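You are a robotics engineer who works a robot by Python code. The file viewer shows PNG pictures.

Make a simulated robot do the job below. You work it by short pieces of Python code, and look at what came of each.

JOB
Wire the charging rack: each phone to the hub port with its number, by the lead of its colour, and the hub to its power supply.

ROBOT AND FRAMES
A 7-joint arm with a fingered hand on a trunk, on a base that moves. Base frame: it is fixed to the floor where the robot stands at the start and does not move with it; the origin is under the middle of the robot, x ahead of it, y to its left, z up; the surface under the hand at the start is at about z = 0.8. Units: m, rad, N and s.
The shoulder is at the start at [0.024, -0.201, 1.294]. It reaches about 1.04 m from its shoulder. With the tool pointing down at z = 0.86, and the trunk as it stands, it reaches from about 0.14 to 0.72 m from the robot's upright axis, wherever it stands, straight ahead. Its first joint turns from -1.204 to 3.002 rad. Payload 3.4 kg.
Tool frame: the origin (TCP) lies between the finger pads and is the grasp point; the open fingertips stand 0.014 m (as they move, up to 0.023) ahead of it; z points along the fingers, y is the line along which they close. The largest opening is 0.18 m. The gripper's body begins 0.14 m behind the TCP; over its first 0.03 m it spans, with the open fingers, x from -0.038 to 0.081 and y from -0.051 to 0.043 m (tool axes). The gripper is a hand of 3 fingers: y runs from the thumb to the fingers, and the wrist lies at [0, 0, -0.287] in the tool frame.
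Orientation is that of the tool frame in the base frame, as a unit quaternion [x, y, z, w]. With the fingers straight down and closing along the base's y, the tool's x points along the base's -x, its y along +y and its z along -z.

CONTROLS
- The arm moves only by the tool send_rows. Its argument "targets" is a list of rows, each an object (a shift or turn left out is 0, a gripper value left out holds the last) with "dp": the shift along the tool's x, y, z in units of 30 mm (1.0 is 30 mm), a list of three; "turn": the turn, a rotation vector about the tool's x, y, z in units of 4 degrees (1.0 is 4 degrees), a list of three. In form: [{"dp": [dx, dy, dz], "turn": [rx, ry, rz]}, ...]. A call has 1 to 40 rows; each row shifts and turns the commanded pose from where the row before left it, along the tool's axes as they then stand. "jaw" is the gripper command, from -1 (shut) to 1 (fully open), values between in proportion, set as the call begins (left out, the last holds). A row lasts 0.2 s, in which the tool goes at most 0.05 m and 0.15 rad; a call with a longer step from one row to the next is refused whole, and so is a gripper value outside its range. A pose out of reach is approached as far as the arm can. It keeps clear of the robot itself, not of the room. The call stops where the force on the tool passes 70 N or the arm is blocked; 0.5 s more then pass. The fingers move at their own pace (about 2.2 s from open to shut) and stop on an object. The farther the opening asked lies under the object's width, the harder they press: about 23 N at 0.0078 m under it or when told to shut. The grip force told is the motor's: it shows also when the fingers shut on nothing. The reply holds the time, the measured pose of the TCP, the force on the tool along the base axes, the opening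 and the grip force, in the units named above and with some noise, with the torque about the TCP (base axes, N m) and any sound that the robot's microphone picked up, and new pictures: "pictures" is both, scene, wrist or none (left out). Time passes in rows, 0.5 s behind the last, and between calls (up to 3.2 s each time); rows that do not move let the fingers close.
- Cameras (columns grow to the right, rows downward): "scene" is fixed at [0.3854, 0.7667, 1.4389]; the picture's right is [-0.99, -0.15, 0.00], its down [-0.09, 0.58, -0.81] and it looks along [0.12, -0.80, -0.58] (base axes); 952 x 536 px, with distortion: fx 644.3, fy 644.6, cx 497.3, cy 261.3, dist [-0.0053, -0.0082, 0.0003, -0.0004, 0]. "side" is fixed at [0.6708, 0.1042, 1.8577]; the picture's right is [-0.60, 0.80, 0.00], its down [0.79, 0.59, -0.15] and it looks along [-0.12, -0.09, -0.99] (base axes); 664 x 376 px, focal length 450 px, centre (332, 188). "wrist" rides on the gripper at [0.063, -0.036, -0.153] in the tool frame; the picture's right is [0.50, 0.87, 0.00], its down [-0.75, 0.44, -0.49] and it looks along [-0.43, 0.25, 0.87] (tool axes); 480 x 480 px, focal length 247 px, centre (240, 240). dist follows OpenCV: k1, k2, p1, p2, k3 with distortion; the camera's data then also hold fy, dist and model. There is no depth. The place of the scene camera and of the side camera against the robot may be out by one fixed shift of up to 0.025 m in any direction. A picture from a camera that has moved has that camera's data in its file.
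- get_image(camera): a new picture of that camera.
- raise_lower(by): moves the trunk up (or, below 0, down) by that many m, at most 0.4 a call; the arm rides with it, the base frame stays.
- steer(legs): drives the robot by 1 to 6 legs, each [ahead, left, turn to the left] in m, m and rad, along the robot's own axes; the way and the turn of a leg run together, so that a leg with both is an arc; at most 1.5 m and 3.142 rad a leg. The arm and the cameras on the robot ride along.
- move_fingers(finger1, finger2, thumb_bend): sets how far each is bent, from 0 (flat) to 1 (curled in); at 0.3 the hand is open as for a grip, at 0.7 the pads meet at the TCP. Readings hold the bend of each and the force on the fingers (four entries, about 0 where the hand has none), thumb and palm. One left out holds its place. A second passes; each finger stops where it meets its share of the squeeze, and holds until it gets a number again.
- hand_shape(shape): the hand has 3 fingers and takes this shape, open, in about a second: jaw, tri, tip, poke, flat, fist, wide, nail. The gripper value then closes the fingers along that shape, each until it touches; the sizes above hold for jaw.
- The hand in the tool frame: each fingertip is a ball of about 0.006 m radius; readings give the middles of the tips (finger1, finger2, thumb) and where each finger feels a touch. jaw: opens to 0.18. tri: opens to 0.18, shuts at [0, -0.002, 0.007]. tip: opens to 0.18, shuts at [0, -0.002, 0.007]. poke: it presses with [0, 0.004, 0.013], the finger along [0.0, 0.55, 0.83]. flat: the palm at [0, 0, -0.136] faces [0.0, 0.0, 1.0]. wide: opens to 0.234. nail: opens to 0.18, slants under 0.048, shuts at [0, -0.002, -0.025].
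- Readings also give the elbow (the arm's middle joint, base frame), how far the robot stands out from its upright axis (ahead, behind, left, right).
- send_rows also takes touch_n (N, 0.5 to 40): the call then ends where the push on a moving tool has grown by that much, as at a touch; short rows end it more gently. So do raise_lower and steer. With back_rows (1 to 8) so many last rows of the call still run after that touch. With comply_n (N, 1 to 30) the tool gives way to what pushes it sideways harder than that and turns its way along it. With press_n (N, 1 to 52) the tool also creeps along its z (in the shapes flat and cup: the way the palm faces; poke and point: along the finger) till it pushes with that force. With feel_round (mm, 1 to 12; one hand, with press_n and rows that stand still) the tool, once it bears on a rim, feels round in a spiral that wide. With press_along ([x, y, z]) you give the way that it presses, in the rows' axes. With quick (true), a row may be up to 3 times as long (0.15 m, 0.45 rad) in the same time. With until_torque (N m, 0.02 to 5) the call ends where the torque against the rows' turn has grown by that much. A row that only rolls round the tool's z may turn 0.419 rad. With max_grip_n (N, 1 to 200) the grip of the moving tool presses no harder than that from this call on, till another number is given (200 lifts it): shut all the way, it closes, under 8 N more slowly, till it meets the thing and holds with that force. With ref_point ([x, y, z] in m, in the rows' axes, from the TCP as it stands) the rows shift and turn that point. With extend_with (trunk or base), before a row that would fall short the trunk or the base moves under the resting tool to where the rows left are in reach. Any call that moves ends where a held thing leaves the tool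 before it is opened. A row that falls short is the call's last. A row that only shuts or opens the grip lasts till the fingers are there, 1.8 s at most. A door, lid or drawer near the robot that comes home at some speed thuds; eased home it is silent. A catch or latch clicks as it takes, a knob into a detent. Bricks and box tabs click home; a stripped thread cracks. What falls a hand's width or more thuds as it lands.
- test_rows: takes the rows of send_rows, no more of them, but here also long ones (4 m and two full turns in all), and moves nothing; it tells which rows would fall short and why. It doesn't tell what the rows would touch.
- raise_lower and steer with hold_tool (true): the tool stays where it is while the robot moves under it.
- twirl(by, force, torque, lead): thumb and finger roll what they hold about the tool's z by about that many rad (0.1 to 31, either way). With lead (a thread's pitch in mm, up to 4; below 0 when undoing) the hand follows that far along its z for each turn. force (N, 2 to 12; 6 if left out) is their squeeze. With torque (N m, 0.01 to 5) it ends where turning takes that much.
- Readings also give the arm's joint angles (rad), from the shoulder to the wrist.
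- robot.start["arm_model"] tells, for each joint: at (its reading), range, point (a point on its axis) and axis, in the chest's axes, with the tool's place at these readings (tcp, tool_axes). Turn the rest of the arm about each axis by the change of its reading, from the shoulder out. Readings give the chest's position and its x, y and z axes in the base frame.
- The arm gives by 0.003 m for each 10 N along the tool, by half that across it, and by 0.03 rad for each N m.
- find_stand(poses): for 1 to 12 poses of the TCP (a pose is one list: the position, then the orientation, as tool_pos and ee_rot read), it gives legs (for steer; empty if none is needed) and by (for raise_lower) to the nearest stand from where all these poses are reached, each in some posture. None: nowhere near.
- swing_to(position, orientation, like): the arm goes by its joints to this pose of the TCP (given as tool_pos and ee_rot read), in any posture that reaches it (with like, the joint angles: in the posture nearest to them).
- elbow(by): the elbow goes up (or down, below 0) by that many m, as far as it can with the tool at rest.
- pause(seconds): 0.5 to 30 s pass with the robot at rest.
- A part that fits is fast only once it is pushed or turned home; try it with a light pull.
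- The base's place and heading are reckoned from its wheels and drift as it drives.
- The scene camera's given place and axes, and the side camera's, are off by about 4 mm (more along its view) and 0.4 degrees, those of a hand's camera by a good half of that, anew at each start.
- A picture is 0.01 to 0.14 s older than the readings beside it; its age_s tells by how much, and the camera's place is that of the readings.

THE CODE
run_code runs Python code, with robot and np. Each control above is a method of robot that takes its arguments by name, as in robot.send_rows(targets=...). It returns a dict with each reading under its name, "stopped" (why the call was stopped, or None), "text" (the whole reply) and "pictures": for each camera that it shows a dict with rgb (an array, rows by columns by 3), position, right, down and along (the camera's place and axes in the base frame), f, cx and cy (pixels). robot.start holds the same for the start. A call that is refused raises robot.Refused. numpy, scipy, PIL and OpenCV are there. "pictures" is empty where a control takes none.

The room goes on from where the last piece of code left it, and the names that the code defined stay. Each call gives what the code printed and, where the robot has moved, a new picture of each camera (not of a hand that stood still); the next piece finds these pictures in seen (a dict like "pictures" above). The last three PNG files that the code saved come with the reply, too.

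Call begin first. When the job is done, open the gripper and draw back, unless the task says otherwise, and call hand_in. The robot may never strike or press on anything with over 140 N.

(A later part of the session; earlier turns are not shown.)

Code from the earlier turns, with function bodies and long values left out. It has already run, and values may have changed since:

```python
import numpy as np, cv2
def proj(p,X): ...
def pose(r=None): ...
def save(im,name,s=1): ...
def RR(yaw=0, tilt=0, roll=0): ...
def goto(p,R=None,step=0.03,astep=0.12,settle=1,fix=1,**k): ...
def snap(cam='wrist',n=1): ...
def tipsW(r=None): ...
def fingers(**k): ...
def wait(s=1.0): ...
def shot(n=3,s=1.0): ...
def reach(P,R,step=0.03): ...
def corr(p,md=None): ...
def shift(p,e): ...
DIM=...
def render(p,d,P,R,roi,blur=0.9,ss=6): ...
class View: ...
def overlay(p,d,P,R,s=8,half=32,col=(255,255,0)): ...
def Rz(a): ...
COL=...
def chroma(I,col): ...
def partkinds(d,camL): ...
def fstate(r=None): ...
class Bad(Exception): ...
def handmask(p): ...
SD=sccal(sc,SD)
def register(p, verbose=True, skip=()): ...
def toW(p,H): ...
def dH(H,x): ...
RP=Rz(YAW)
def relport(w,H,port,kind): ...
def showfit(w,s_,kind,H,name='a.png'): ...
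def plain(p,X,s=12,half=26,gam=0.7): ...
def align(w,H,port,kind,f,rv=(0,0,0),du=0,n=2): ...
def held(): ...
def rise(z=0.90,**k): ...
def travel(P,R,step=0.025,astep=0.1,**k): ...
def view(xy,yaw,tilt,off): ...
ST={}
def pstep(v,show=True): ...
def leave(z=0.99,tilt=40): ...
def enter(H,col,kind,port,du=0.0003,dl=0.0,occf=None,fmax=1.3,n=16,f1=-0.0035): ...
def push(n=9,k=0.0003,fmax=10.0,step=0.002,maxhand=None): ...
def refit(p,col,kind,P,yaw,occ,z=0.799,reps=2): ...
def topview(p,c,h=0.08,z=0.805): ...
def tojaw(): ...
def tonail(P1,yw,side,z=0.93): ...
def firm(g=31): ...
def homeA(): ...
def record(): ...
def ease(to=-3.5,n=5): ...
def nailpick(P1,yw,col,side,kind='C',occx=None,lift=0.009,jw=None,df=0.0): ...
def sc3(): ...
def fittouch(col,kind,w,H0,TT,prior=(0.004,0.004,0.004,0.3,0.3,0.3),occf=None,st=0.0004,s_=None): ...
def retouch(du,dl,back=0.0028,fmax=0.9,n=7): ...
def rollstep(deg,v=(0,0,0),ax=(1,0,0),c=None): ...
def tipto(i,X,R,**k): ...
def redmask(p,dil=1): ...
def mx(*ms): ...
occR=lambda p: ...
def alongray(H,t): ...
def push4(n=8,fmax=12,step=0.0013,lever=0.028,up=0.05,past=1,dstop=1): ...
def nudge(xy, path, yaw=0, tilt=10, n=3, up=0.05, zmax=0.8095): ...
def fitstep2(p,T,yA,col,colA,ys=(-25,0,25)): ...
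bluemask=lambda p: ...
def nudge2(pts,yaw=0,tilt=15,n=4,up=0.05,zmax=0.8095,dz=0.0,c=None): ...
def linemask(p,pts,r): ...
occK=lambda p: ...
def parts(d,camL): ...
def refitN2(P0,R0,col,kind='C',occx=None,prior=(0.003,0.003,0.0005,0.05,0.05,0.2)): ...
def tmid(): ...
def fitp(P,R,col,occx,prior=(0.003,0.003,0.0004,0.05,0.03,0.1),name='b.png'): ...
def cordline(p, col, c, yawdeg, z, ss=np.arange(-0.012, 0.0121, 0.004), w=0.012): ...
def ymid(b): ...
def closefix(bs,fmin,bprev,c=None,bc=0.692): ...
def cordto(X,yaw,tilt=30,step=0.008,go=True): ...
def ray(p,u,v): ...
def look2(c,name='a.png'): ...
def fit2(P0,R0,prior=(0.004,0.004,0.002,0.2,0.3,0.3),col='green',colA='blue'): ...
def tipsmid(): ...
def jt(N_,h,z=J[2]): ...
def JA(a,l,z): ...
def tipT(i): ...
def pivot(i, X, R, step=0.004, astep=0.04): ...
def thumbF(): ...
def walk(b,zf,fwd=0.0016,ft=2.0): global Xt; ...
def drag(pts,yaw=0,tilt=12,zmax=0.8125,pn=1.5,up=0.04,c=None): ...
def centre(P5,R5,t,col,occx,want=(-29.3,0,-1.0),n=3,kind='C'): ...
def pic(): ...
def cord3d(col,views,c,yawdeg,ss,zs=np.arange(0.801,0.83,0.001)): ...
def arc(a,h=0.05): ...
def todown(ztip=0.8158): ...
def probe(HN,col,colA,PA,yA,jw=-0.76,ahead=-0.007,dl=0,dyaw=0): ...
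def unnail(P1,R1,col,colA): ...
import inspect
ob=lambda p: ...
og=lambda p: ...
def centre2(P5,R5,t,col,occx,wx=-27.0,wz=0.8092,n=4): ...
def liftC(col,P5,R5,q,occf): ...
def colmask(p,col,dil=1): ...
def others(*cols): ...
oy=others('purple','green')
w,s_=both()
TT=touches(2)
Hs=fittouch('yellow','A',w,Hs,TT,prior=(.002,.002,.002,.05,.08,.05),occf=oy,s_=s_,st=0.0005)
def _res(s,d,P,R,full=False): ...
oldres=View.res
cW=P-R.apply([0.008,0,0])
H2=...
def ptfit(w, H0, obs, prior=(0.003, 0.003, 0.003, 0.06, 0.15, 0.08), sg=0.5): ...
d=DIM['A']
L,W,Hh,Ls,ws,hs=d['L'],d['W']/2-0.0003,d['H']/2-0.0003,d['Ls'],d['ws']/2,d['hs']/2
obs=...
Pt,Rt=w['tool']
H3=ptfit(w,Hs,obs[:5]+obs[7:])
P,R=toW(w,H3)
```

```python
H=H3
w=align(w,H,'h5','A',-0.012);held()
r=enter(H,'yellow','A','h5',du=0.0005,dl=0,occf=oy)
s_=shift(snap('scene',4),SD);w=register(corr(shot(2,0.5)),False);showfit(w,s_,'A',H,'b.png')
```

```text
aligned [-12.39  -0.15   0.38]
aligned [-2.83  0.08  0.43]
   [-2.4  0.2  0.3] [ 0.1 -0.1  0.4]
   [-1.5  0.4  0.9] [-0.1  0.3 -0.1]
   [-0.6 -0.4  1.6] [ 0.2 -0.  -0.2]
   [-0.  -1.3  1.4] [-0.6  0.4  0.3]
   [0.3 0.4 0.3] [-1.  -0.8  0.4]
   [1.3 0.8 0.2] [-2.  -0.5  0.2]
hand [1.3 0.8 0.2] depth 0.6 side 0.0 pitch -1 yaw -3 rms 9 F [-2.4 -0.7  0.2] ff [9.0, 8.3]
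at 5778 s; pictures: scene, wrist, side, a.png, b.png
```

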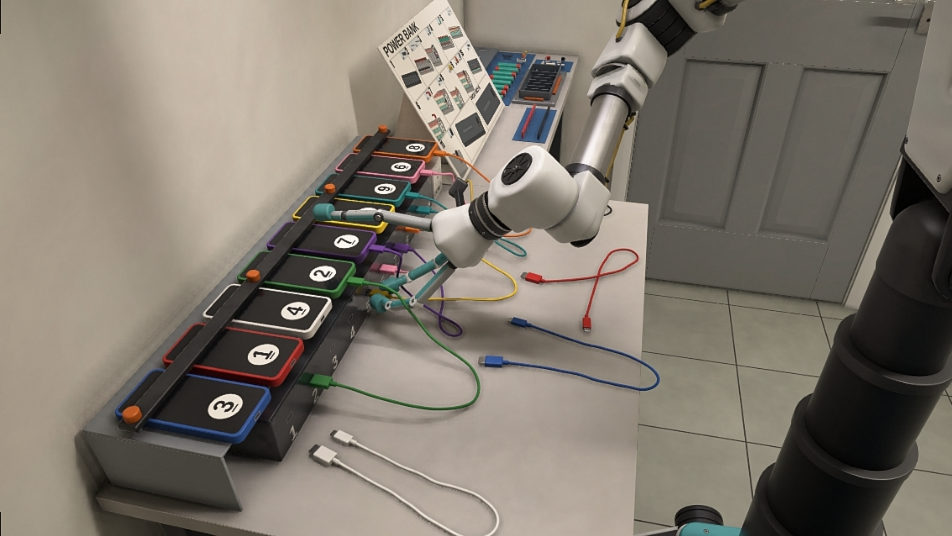

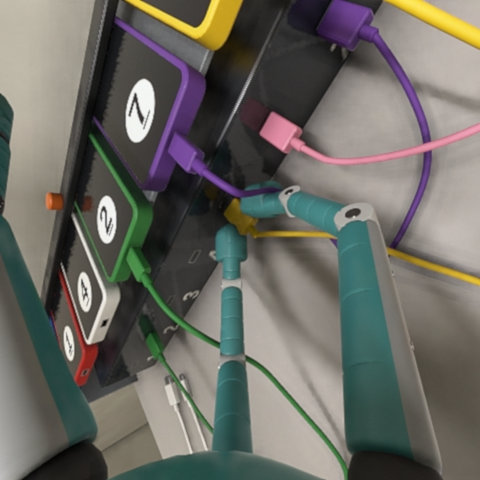

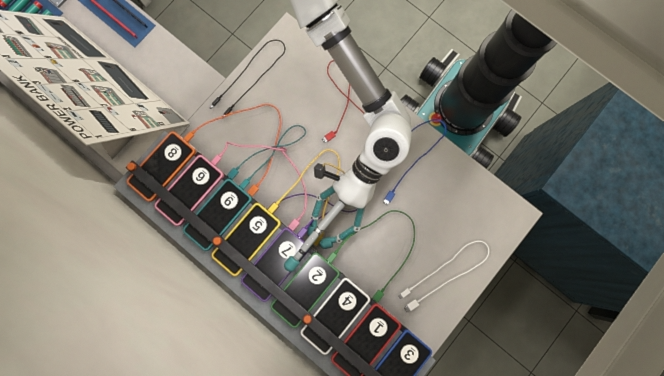

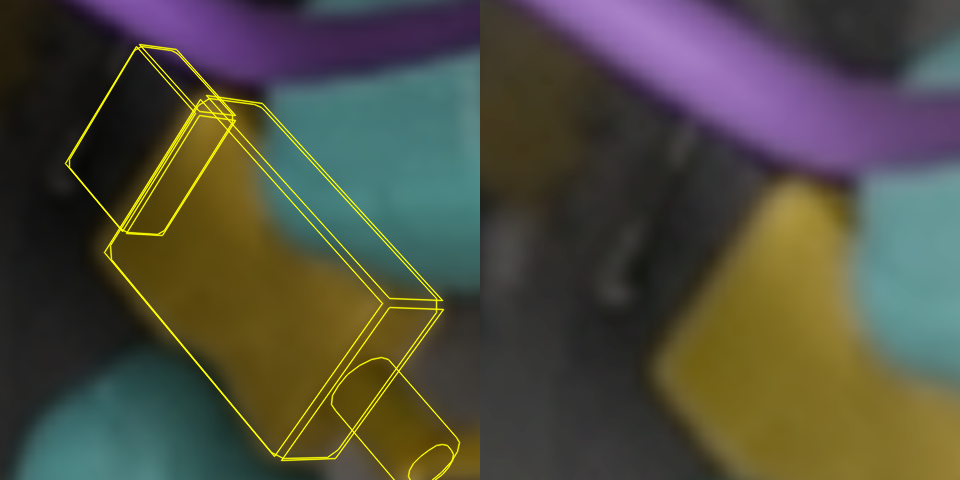

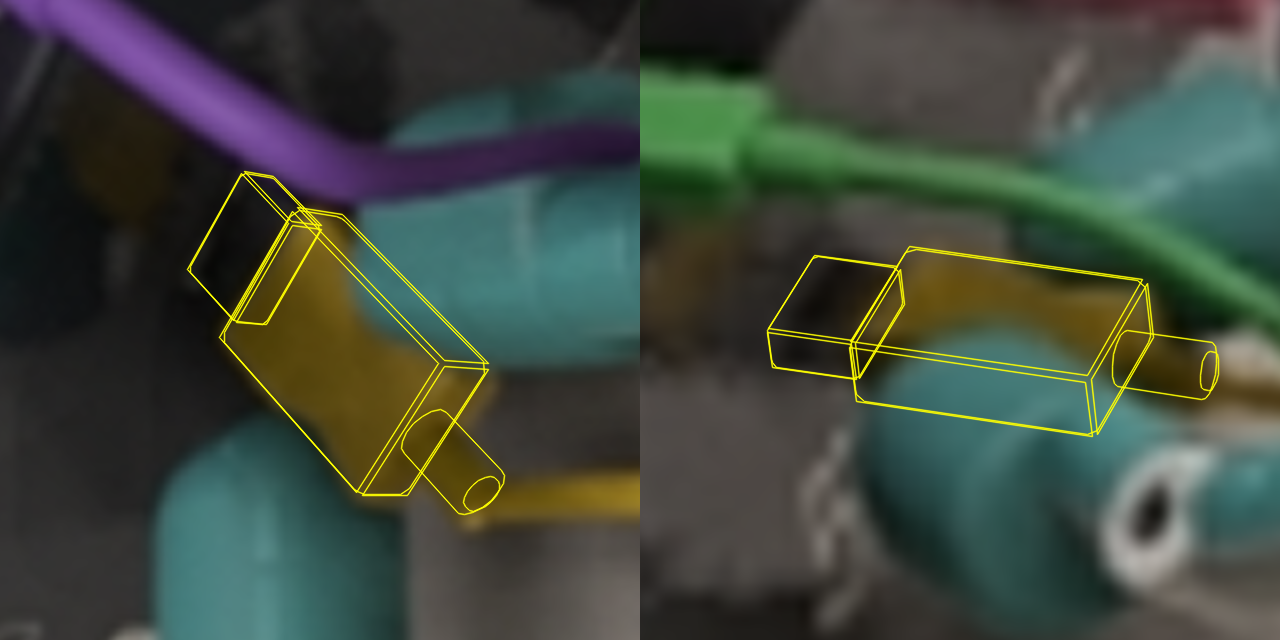

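```python
o0,x,F=push(n=5,k=0.0003,fmax=5,step=0.0017)
```

```text
hand [2.3 0.5 1.2] depth 1.7 side 0.1 pitch -2 yaw -3 rms 8 F [-3.1 -0.5  0.3] ff [8.9, 8.7]  
hand [ 3.2 -0.   1.9] depth 2.2 side 0.4 pitch -2 yaw -2 rms 9 F [-4.2 -0.1  0.6] ff [8.9, 8.8]  
hand [3.7 0.1 2.2] depth 2.3 side 0.2 pitch -2 yaw -2 rms 9 F [-5.1 -0.4  0.8] ff [9.1, 8.7]
at 5782 s; pictures: scene, wrist, side, a.png
```

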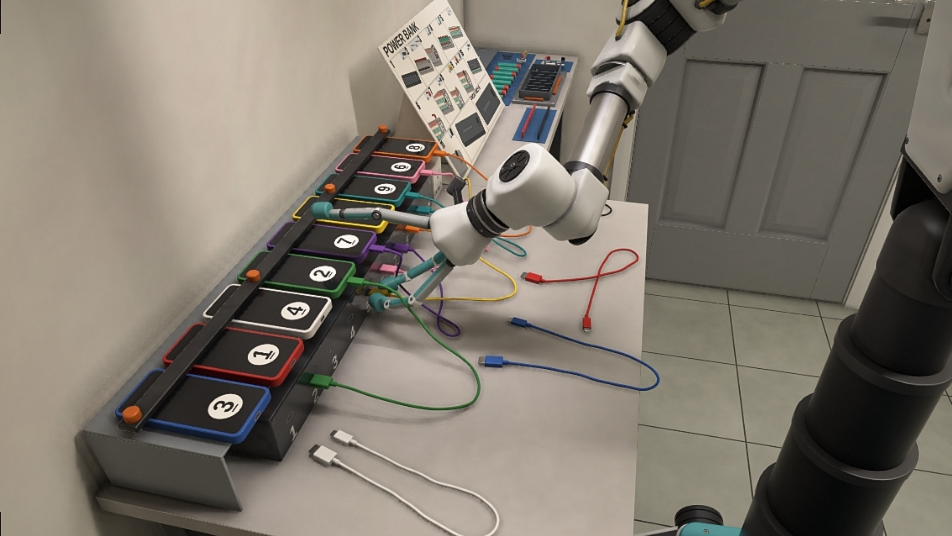

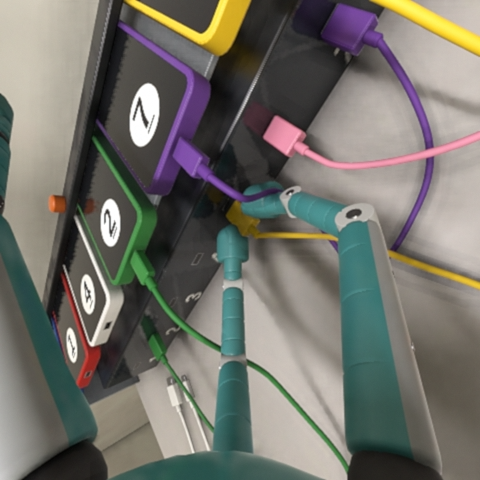

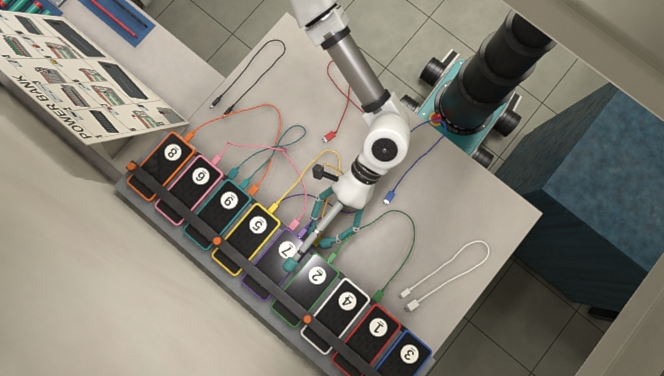

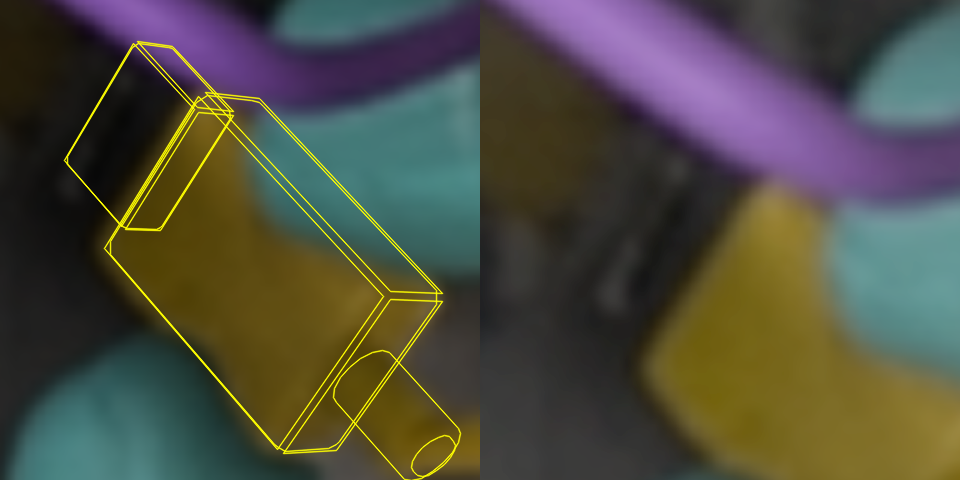

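```python
firm()
try: homeA()
except Bad as e: print('BAD',e)
```

```text
tips [[12.5, 3.2, 5.7], [-11.0, 1.8, 4.4], [-0.4, -136.8, -15.1]] f 10.1 9.5 0.0 g 10.0 w 0.1266 F [-5.97, -0.23, 0.57] z 0.8509
hand [ 5.  -0.   2.1] depth 3.6 side 0.2 pitch -1 yaw -2 rms 10 F [-7.4 -0.4  1.4] ff [10.4, 9.8]  
hand [6.1 0.  2.6] depth 4.3 side 0.2 pitch 0 yaw -1 rms 10 F [-9.3 -1.   1.9] ff [10.8, 10.1]  
hand [8.3 0.4 2.4] depth 4.9 side 0.1 pitch 1 yaw -2 rms 9 F [-10.   -1.1   2. ] ff [11.0, 10.3]  
hand [10.   0.5  2.6] depth 5.1 side 0.2 pitch -0 yaw -2 rms 10 F [-10.9  -0.4   0.9] ff [11.1, 10.4]  
hand [13.4 -0.2  2.2] depth 7.7 side 0.0 pitch 1 yaw 0 rms 12 F [-8.1  0.1  0.9] ff [9.7, 10.2]  
   HEARD snap at 5791.1
hand [14.3  0.1  2.7] depth 7.8 side 0.4 pitch 1 yaw -0 rms 13 F [-8.3 -0.4  1.1] ff [10.1, 10.0] {'heard': 'snap'} 
hand [15.9  0.6  2. ] depth 8.5 side 0.2 pitch 2 yaw -1 rms 12 F [-10.4  -1.2   1.5] ff [10.8, 10.0]  
hand [17.4 -0.2  2.8] depth 8.0 side 0.2 pitch 2 yaw -1 rms 10 F [-9.7 -0.4  1.1] ff [10.8, 14.4]  
hand [17.8 -0.1  3.1] depth 7.9 side 0.2 pitch 1 yaw -1 rms 11 F [-13.3  -1.3   2. ] ff [13.0, 16.8]  
[(5791.1, 'snap')]
BAD not home
at 5796 s; pictures: scene, wrist, side, a.png
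```

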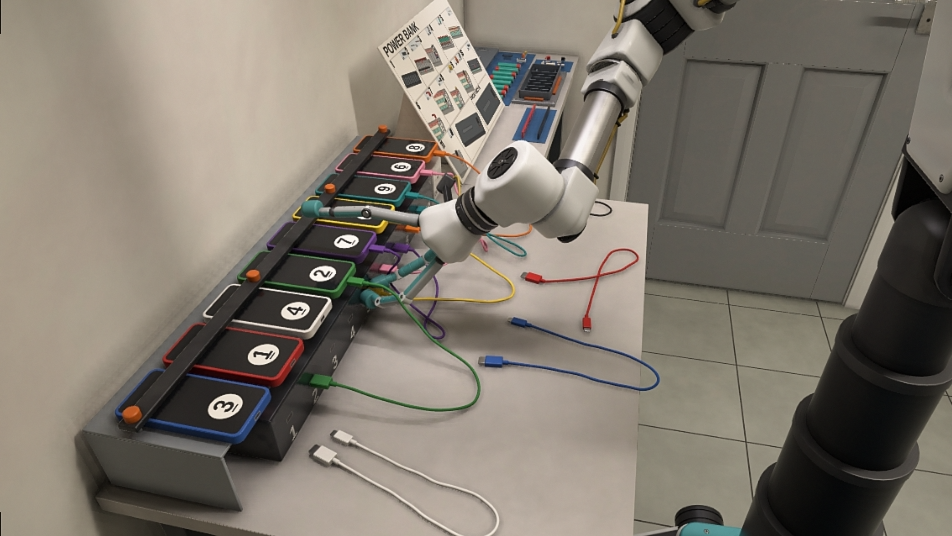

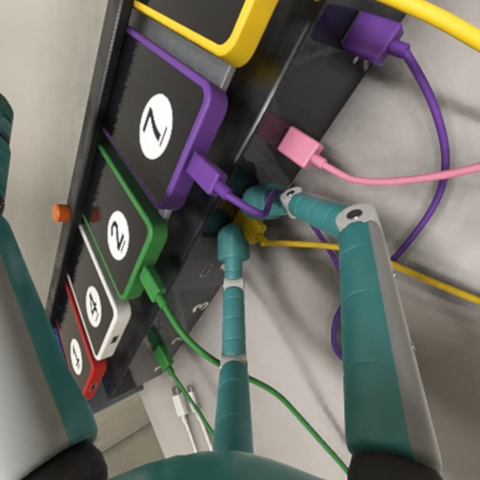

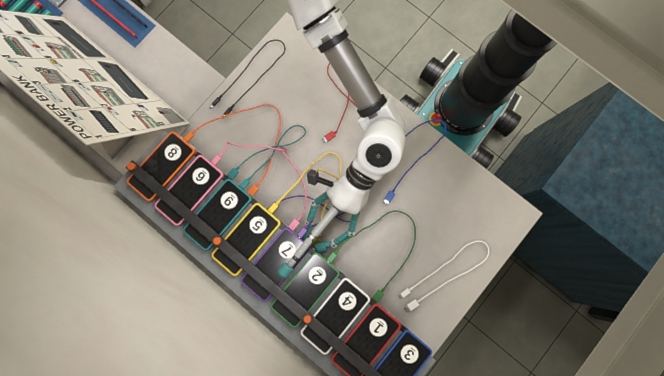

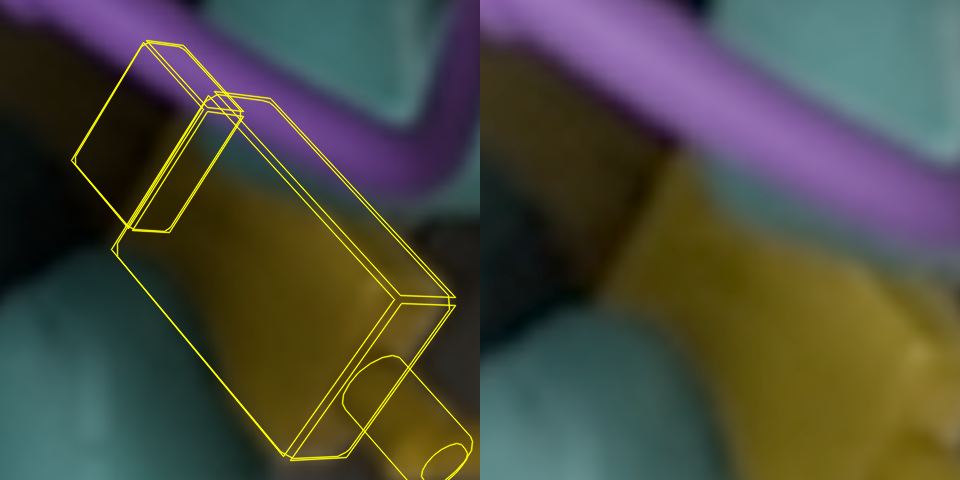

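```python
ease();fingers(finger1=0.64,finger2=0.64);fingers(finger1=0.64,finger2=0.64);fstate()
P,R=pose();goto(P+RP.apply([-0.008,0,0.012]),R,fix=0,step=0.004)
P,R=pose();goto(P+RP.apply([-0.035,0.005,0.022]),R,fix=0,step=0.006)
ST['x']=np.array([0.0085,0,0,0,0]);ST['occf']=oy;record()
```

```text
F [-8.7 -0.2  0. ] [10.3, 14.5]
  F [-6.4  0.3 -0.7] [8.8, 13.2]
  F [-3.7  0.8 -0.5] [8.3, 11.5]
  F [-0.7  0.4 -2.1] [8.0, 9.8]
tips [[17.1, 9.4, 7.3], [-17.7, 9.2, 8.0], [-0.4, -136.8, -15.1]] f 0.0 0.0 0.0 g 0.2 w 0.1346 F [-0.55, 0.34, -0.22] z 0.8521
balls [-51.    6.3  37. ] depth 8.3 side -0.2 pitch 3 yaw 0 F [ 0.4 -0.1  0.2] [0.0, 0.0]
['h2', 'porange', 'h8', 'pteal', 'h9', 'ppurple', 'h7', 'h6', 'ppink', 'pgreen', 'pyellow', 'h5'] {'pteal': 6.2, 'h9': 9.3, 'ppurple': np.float64(6.2), 'h7': np.float64(9.2), 'h6': 8.2, 'ppink': 5.4, 'pgreen': 4.9, 'pyellow': 5.1, 'h5': 8.3}
at 5806 s; pictures: scene, wrist, side, a.png
```

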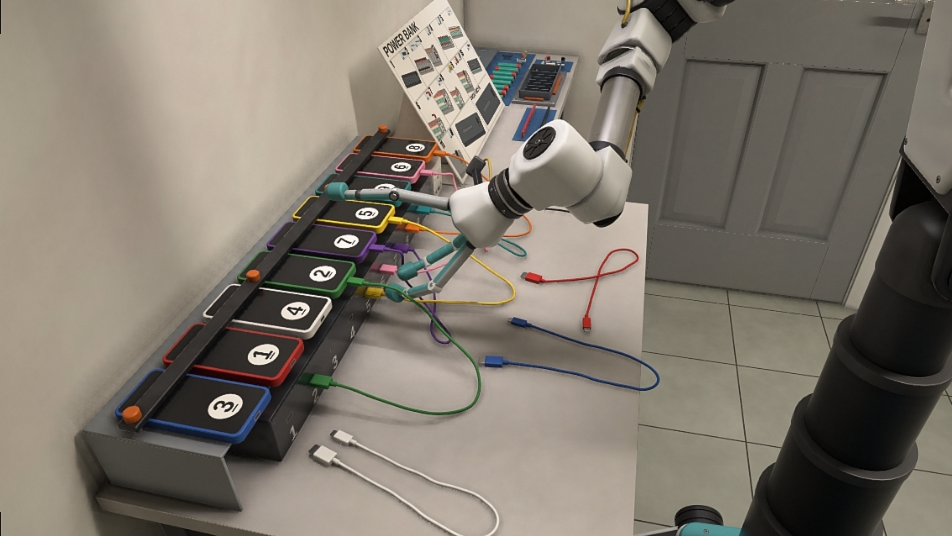

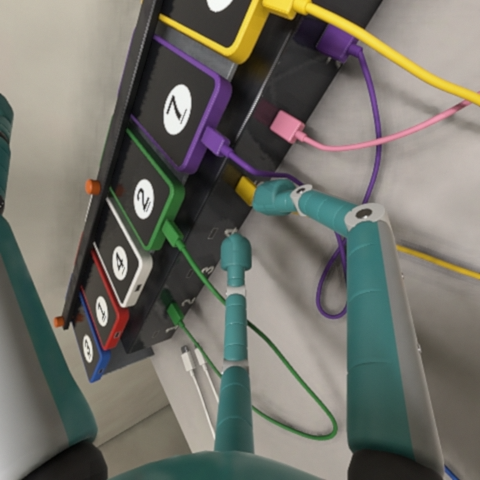

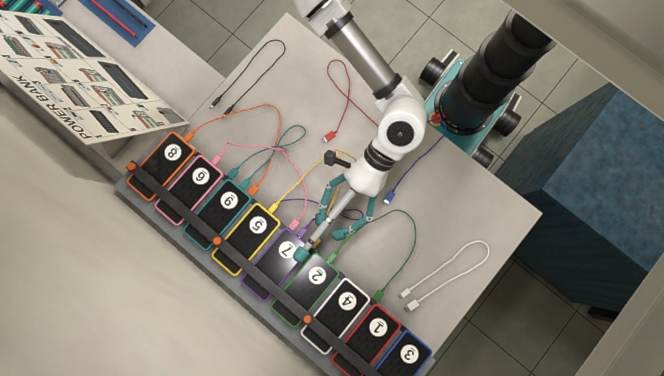

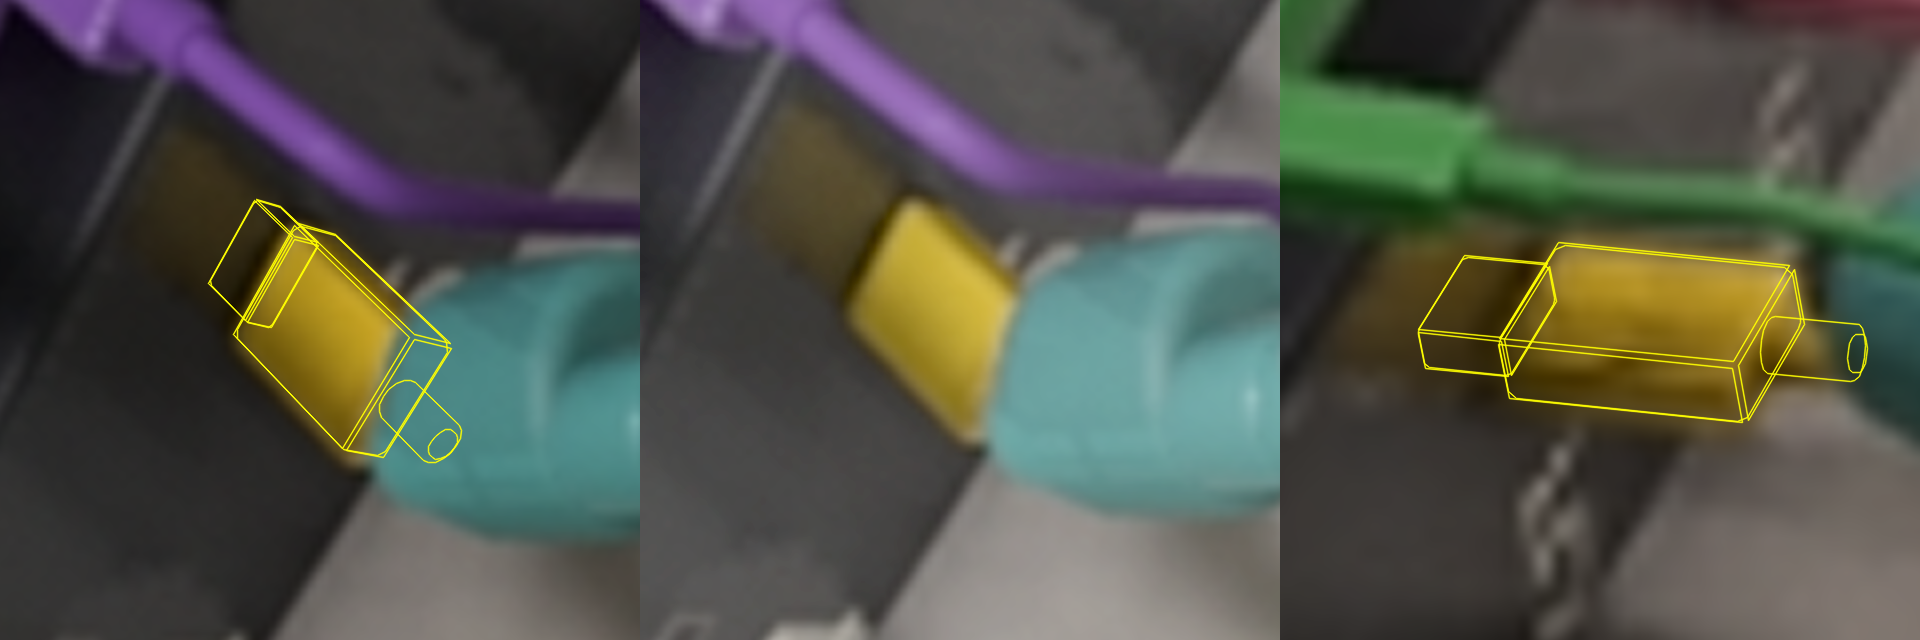

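```python
P,R=pose();goto(P+RP.apply([-0.035,-0.003,0.04]),R,fix=0,step=0.006);leave()
s_=shift(snap('scene',4),SD);save(topview(s_,[0.50,0.33],0.24,0.802),'a.png')
print(reach(np.array([0.34,0.315,0.815]),RR(0,12,-90)))
```

```text
(True, 'every row is in reach')
at 5815 s; pictures: scene, wrist, side, a.png
```

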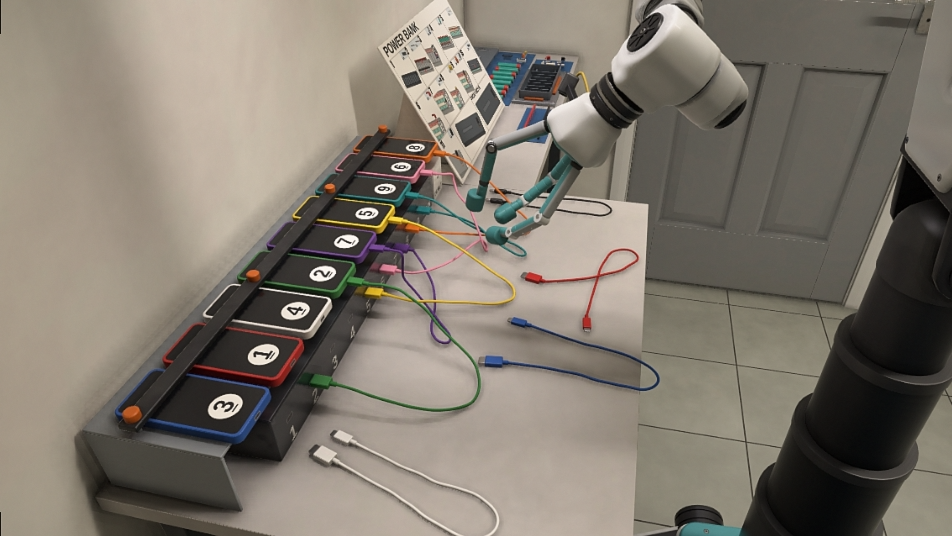

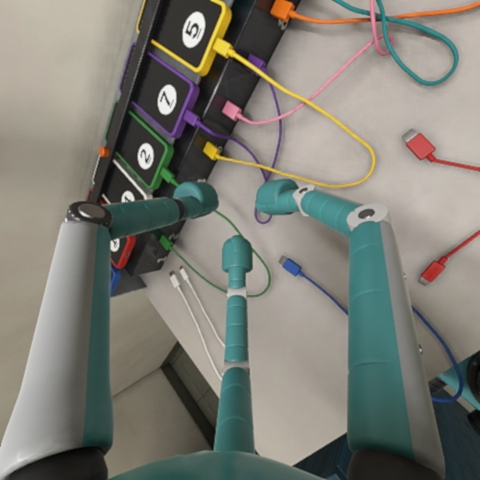

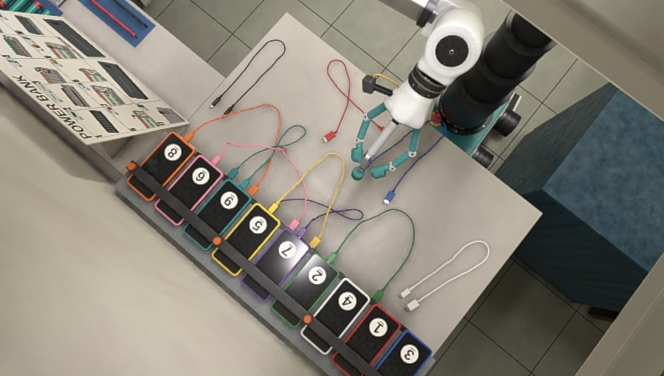

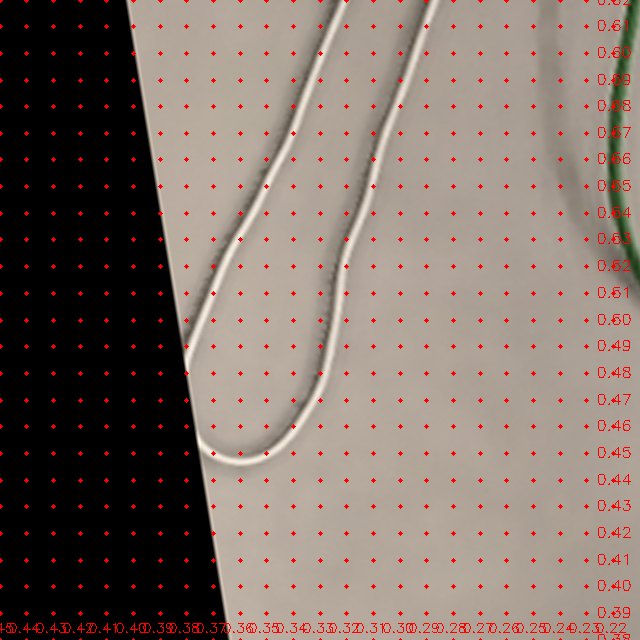

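```python
travel(np.array([0.47,0.30,0.93]),RR(0,15,-90),step=0.02,astep=0.1)
nudge([0.468,0.357],[[-0.06,-0.004],[-0.07,-0.012]],yaw=0,tilt=10,n=3)
s_=shift(snap('scene',4),SD);save(topview(s_,[0.46,0.30],0.32,0.802),'a.png')
```

```text
down True [0.4684 0.3578 0.8077]
None [0.4, -0.6, 1.1] [0.4082 0.3546 0.8076]
None [-0.6, 0.5, 0.4] [0.3396 0.3421 0.8091]
at 5837 s; pictures: scene, wrist, side, a.png
```

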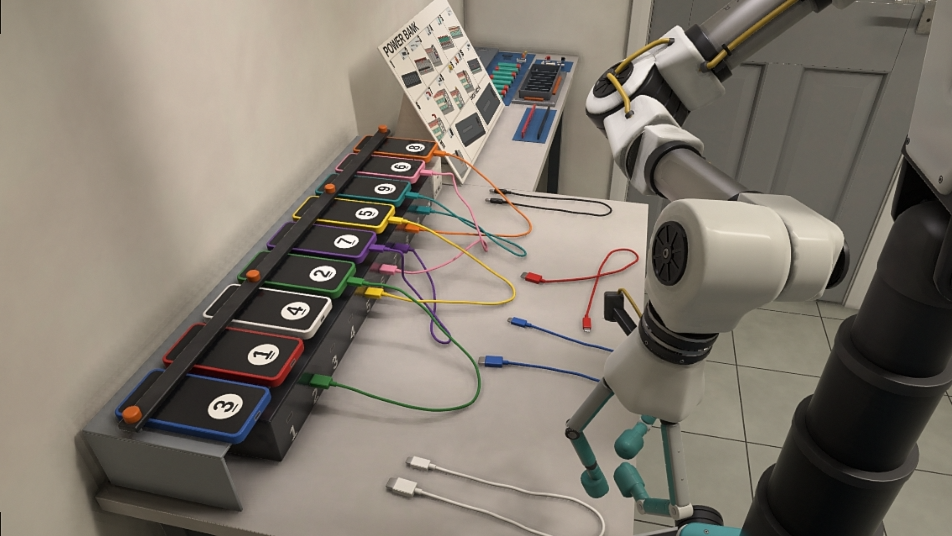

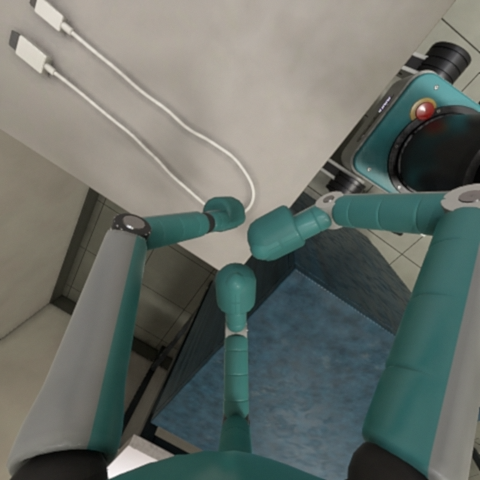

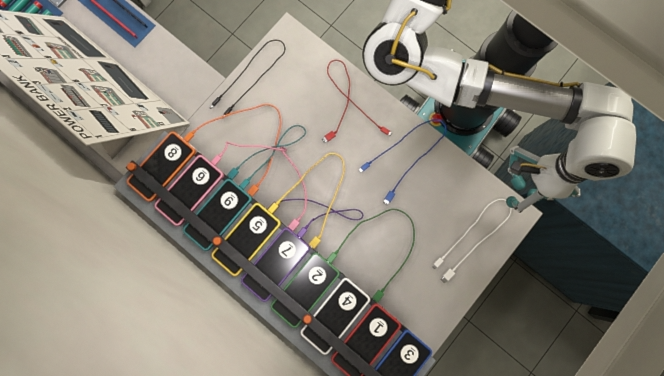

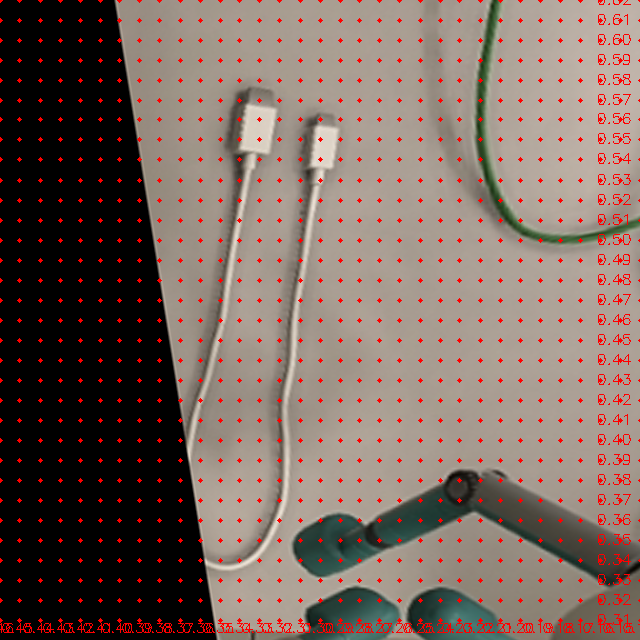

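```python
nudge([0.356,0.346],[[-0.012,-0.05],[-0.018,-0.05],[-0.012,-0.045]],yaw=0,tilt=10,n=3)
s_=shift(snap('scene',4),SD);save(topview(s_,[0.44,0.25],0.32,0.802),'a.png')
```

```text
down True [0.354  0.347  0.8085]
None [0.3, -0.4, 0.2] [0.3439 0.2958 0.8065]
None [0.7, 0.1, 0.3] [0.325  0.2472 0.8097]
None [0.6, 1.1, 2.0] [0.3122 0.2026 0.8092]
at 5854 s; pictures: scene, wrist, side, a.png
```

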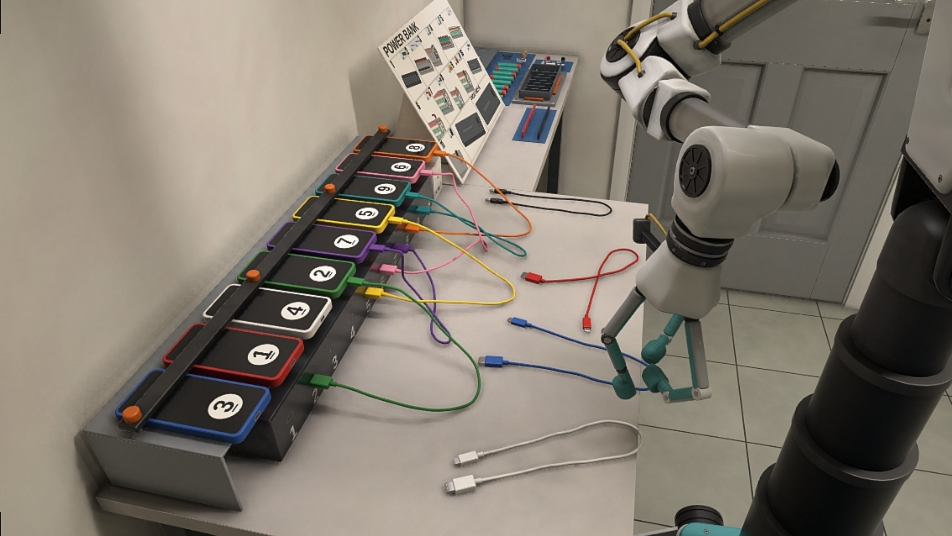

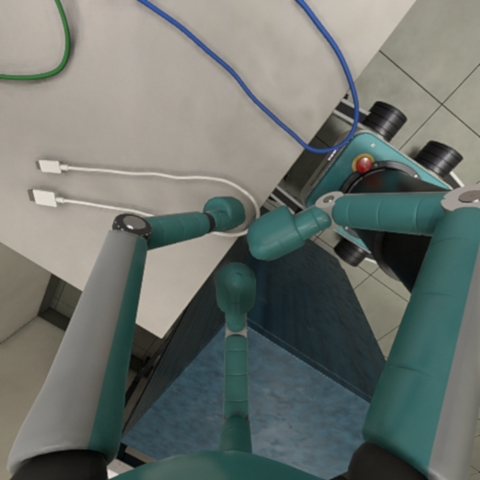

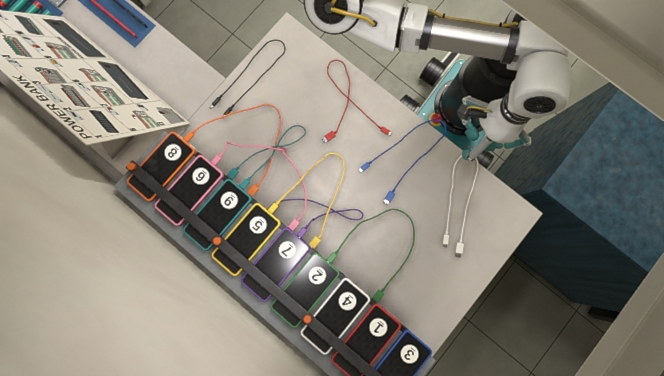

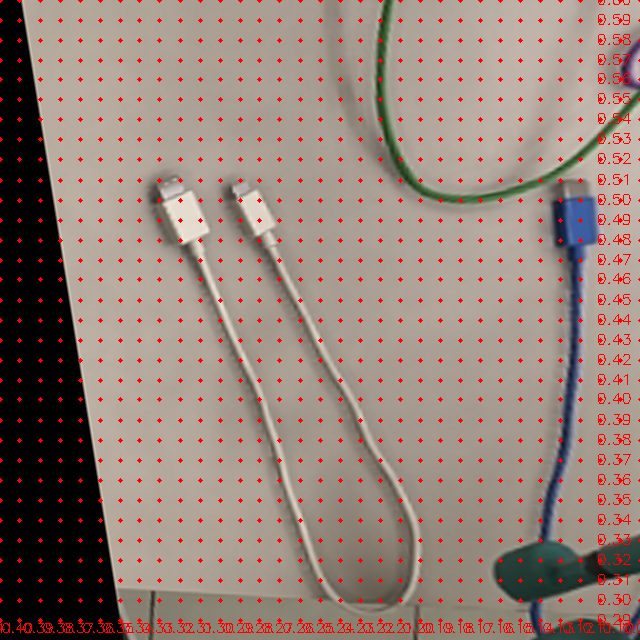

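```python
rise(0.9);tojaw();print(COL['white'],COL['black'],DIM['B'])
p=view([0.493,0.282],25,45,(-0.05,0.055,0.06))
PC,yC=refit(p,'white','C',np.array([0.5025,0.2875,0.802]),np.radians(30),handmask(p),reps=3)
PW,yW=refit(p,'white','A',np.array([0.5025,0.3235,0.802]),np.radians(27),handmask(p),reps=3)
save(np.hstack([overlay(p,DIM['C'],PC,Rz(yC),10,32),overlay(p,DIM['A'],PW,Rz(yW),10,32),topview(p,[0.49,0.295],0.1,0.803)]),'a.png')
```

```text
None None {'L': 0.024, 'W': 0.009, 'H': 0.009, 'Ls': 0.0095, 'ws': 0.0055, 'hs': 0.0055, 'Lr': 0.008, 'rr': 0.0025, 'e': 0.0015, 'round': True}
refit white C [0.5022 0.2896] 28.0 rms 12.0
refit white A [0.5011 0.3253] 24.2 rms 10.6
at 5864 s; pictures: scene, wrist, side, a.png
```

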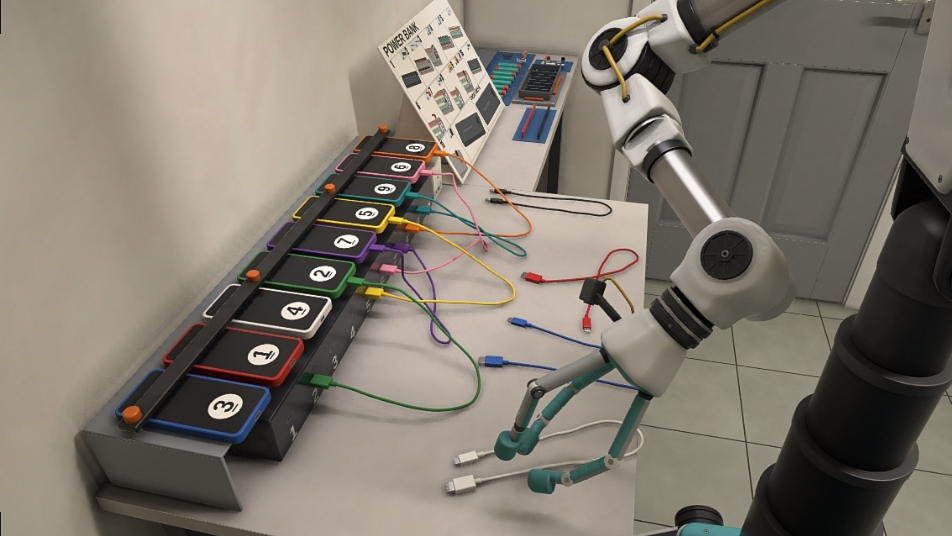

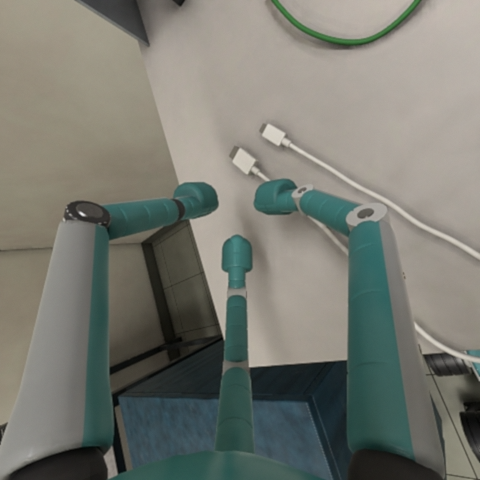

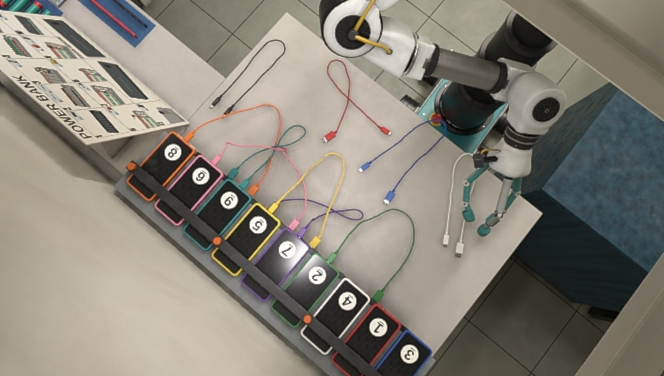

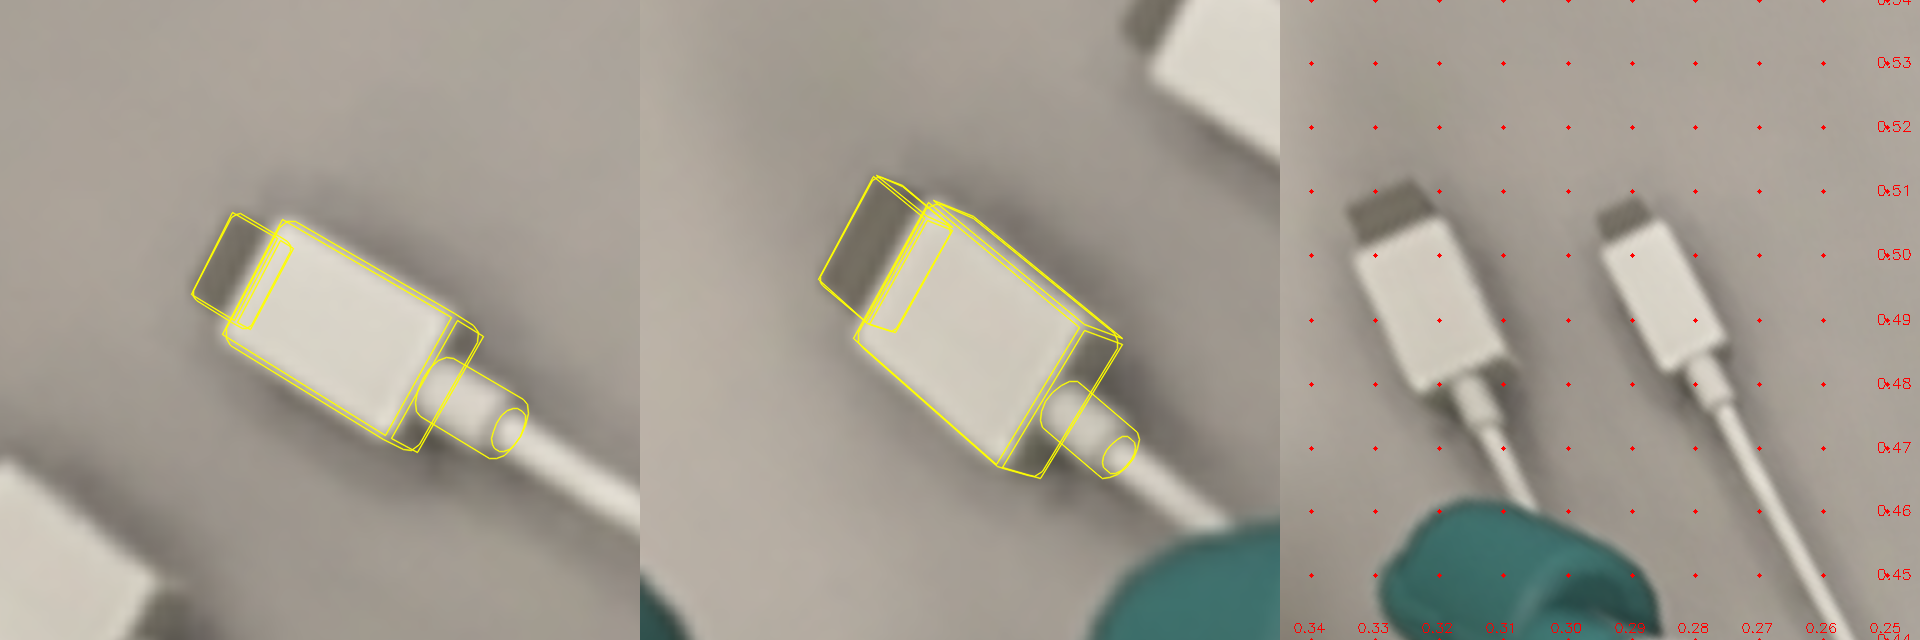

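```python
tonail(PC,yC,1)
HN=nailpick(PC,yC,'white',1)
```

```text
q [1.11, 0.14, -1.51, 1.77, 1.11, -1.65, -1.52] elbow [0.39, -0.07, 1.21]
refit white C [0.501  0.2898] 27.1 rms 7.6
recheck [-2.3  1.6  0. ]
down True [0.8114 0.812  0.8122]
Traceback (most recent call last):
  File "code593", line 2, in <module>
    HN=nailpick(PC,yC,'white',1)
Bad: touched high
at 5880 s; pictures: scene, wrist, side
```

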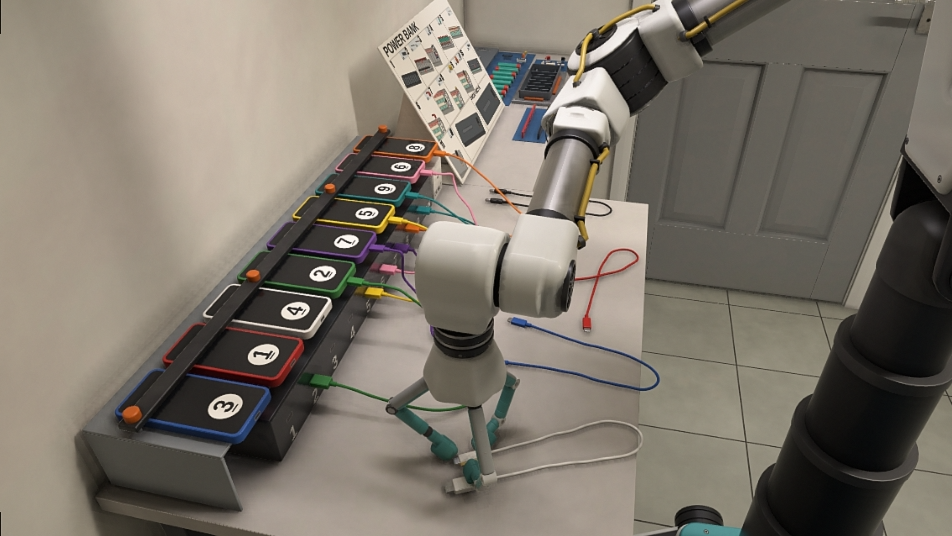

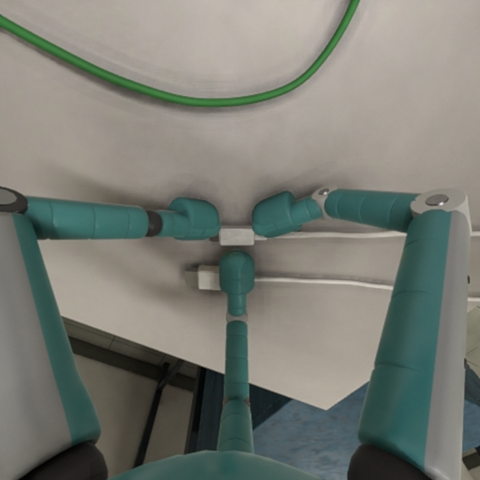

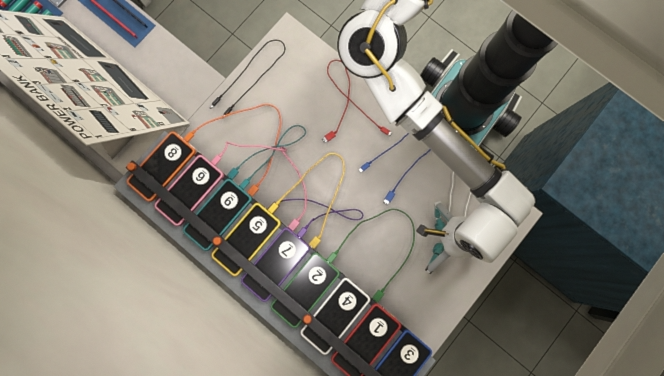

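```python
r=wait(0.5);print(r['finger forces'],r['force'],r.get('touch'),tipsW().round(4))
q=corr(shot(2,0.5));s_=shift(snap('scene',4),SD);c=np.array([0.49,0.295,0.803])
save(np.hstack([plain(q,c,8,40),plain(s_,c,8,40)]),'a.png')
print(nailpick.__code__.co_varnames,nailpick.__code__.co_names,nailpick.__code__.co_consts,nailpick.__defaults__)
```

```text
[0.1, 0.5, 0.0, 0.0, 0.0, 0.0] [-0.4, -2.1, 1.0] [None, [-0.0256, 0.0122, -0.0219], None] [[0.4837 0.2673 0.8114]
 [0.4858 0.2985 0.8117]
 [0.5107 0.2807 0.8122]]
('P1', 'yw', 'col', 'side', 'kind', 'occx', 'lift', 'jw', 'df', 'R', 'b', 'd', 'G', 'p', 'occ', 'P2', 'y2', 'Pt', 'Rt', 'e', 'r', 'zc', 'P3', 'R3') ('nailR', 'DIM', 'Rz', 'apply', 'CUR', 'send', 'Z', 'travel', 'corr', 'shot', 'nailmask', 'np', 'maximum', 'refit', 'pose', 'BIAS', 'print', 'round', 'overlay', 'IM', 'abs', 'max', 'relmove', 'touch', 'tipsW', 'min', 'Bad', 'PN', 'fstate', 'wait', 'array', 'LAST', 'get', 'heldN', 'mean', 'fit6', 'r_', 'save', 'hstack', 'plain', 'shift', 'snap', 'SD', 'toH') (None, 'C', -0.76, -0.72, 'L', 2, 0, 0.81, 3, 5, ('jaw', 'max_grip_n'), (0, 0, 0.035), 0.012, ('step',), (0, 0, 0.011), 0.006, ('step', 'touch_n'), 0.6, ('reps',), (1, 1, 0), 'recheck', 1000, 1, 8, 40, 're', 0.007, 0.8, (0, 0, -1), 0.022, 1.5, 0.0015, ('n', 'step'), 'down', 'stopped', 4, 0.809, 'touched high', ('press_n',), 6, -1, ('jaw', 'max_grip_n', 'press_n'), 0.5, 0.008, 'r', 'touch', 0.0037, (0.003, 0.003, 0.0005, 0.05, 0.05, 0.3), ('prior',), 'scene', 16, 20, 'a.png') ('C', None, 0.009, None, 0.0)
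at 5881 s; pictures: scene, wrist, side, a.png
```

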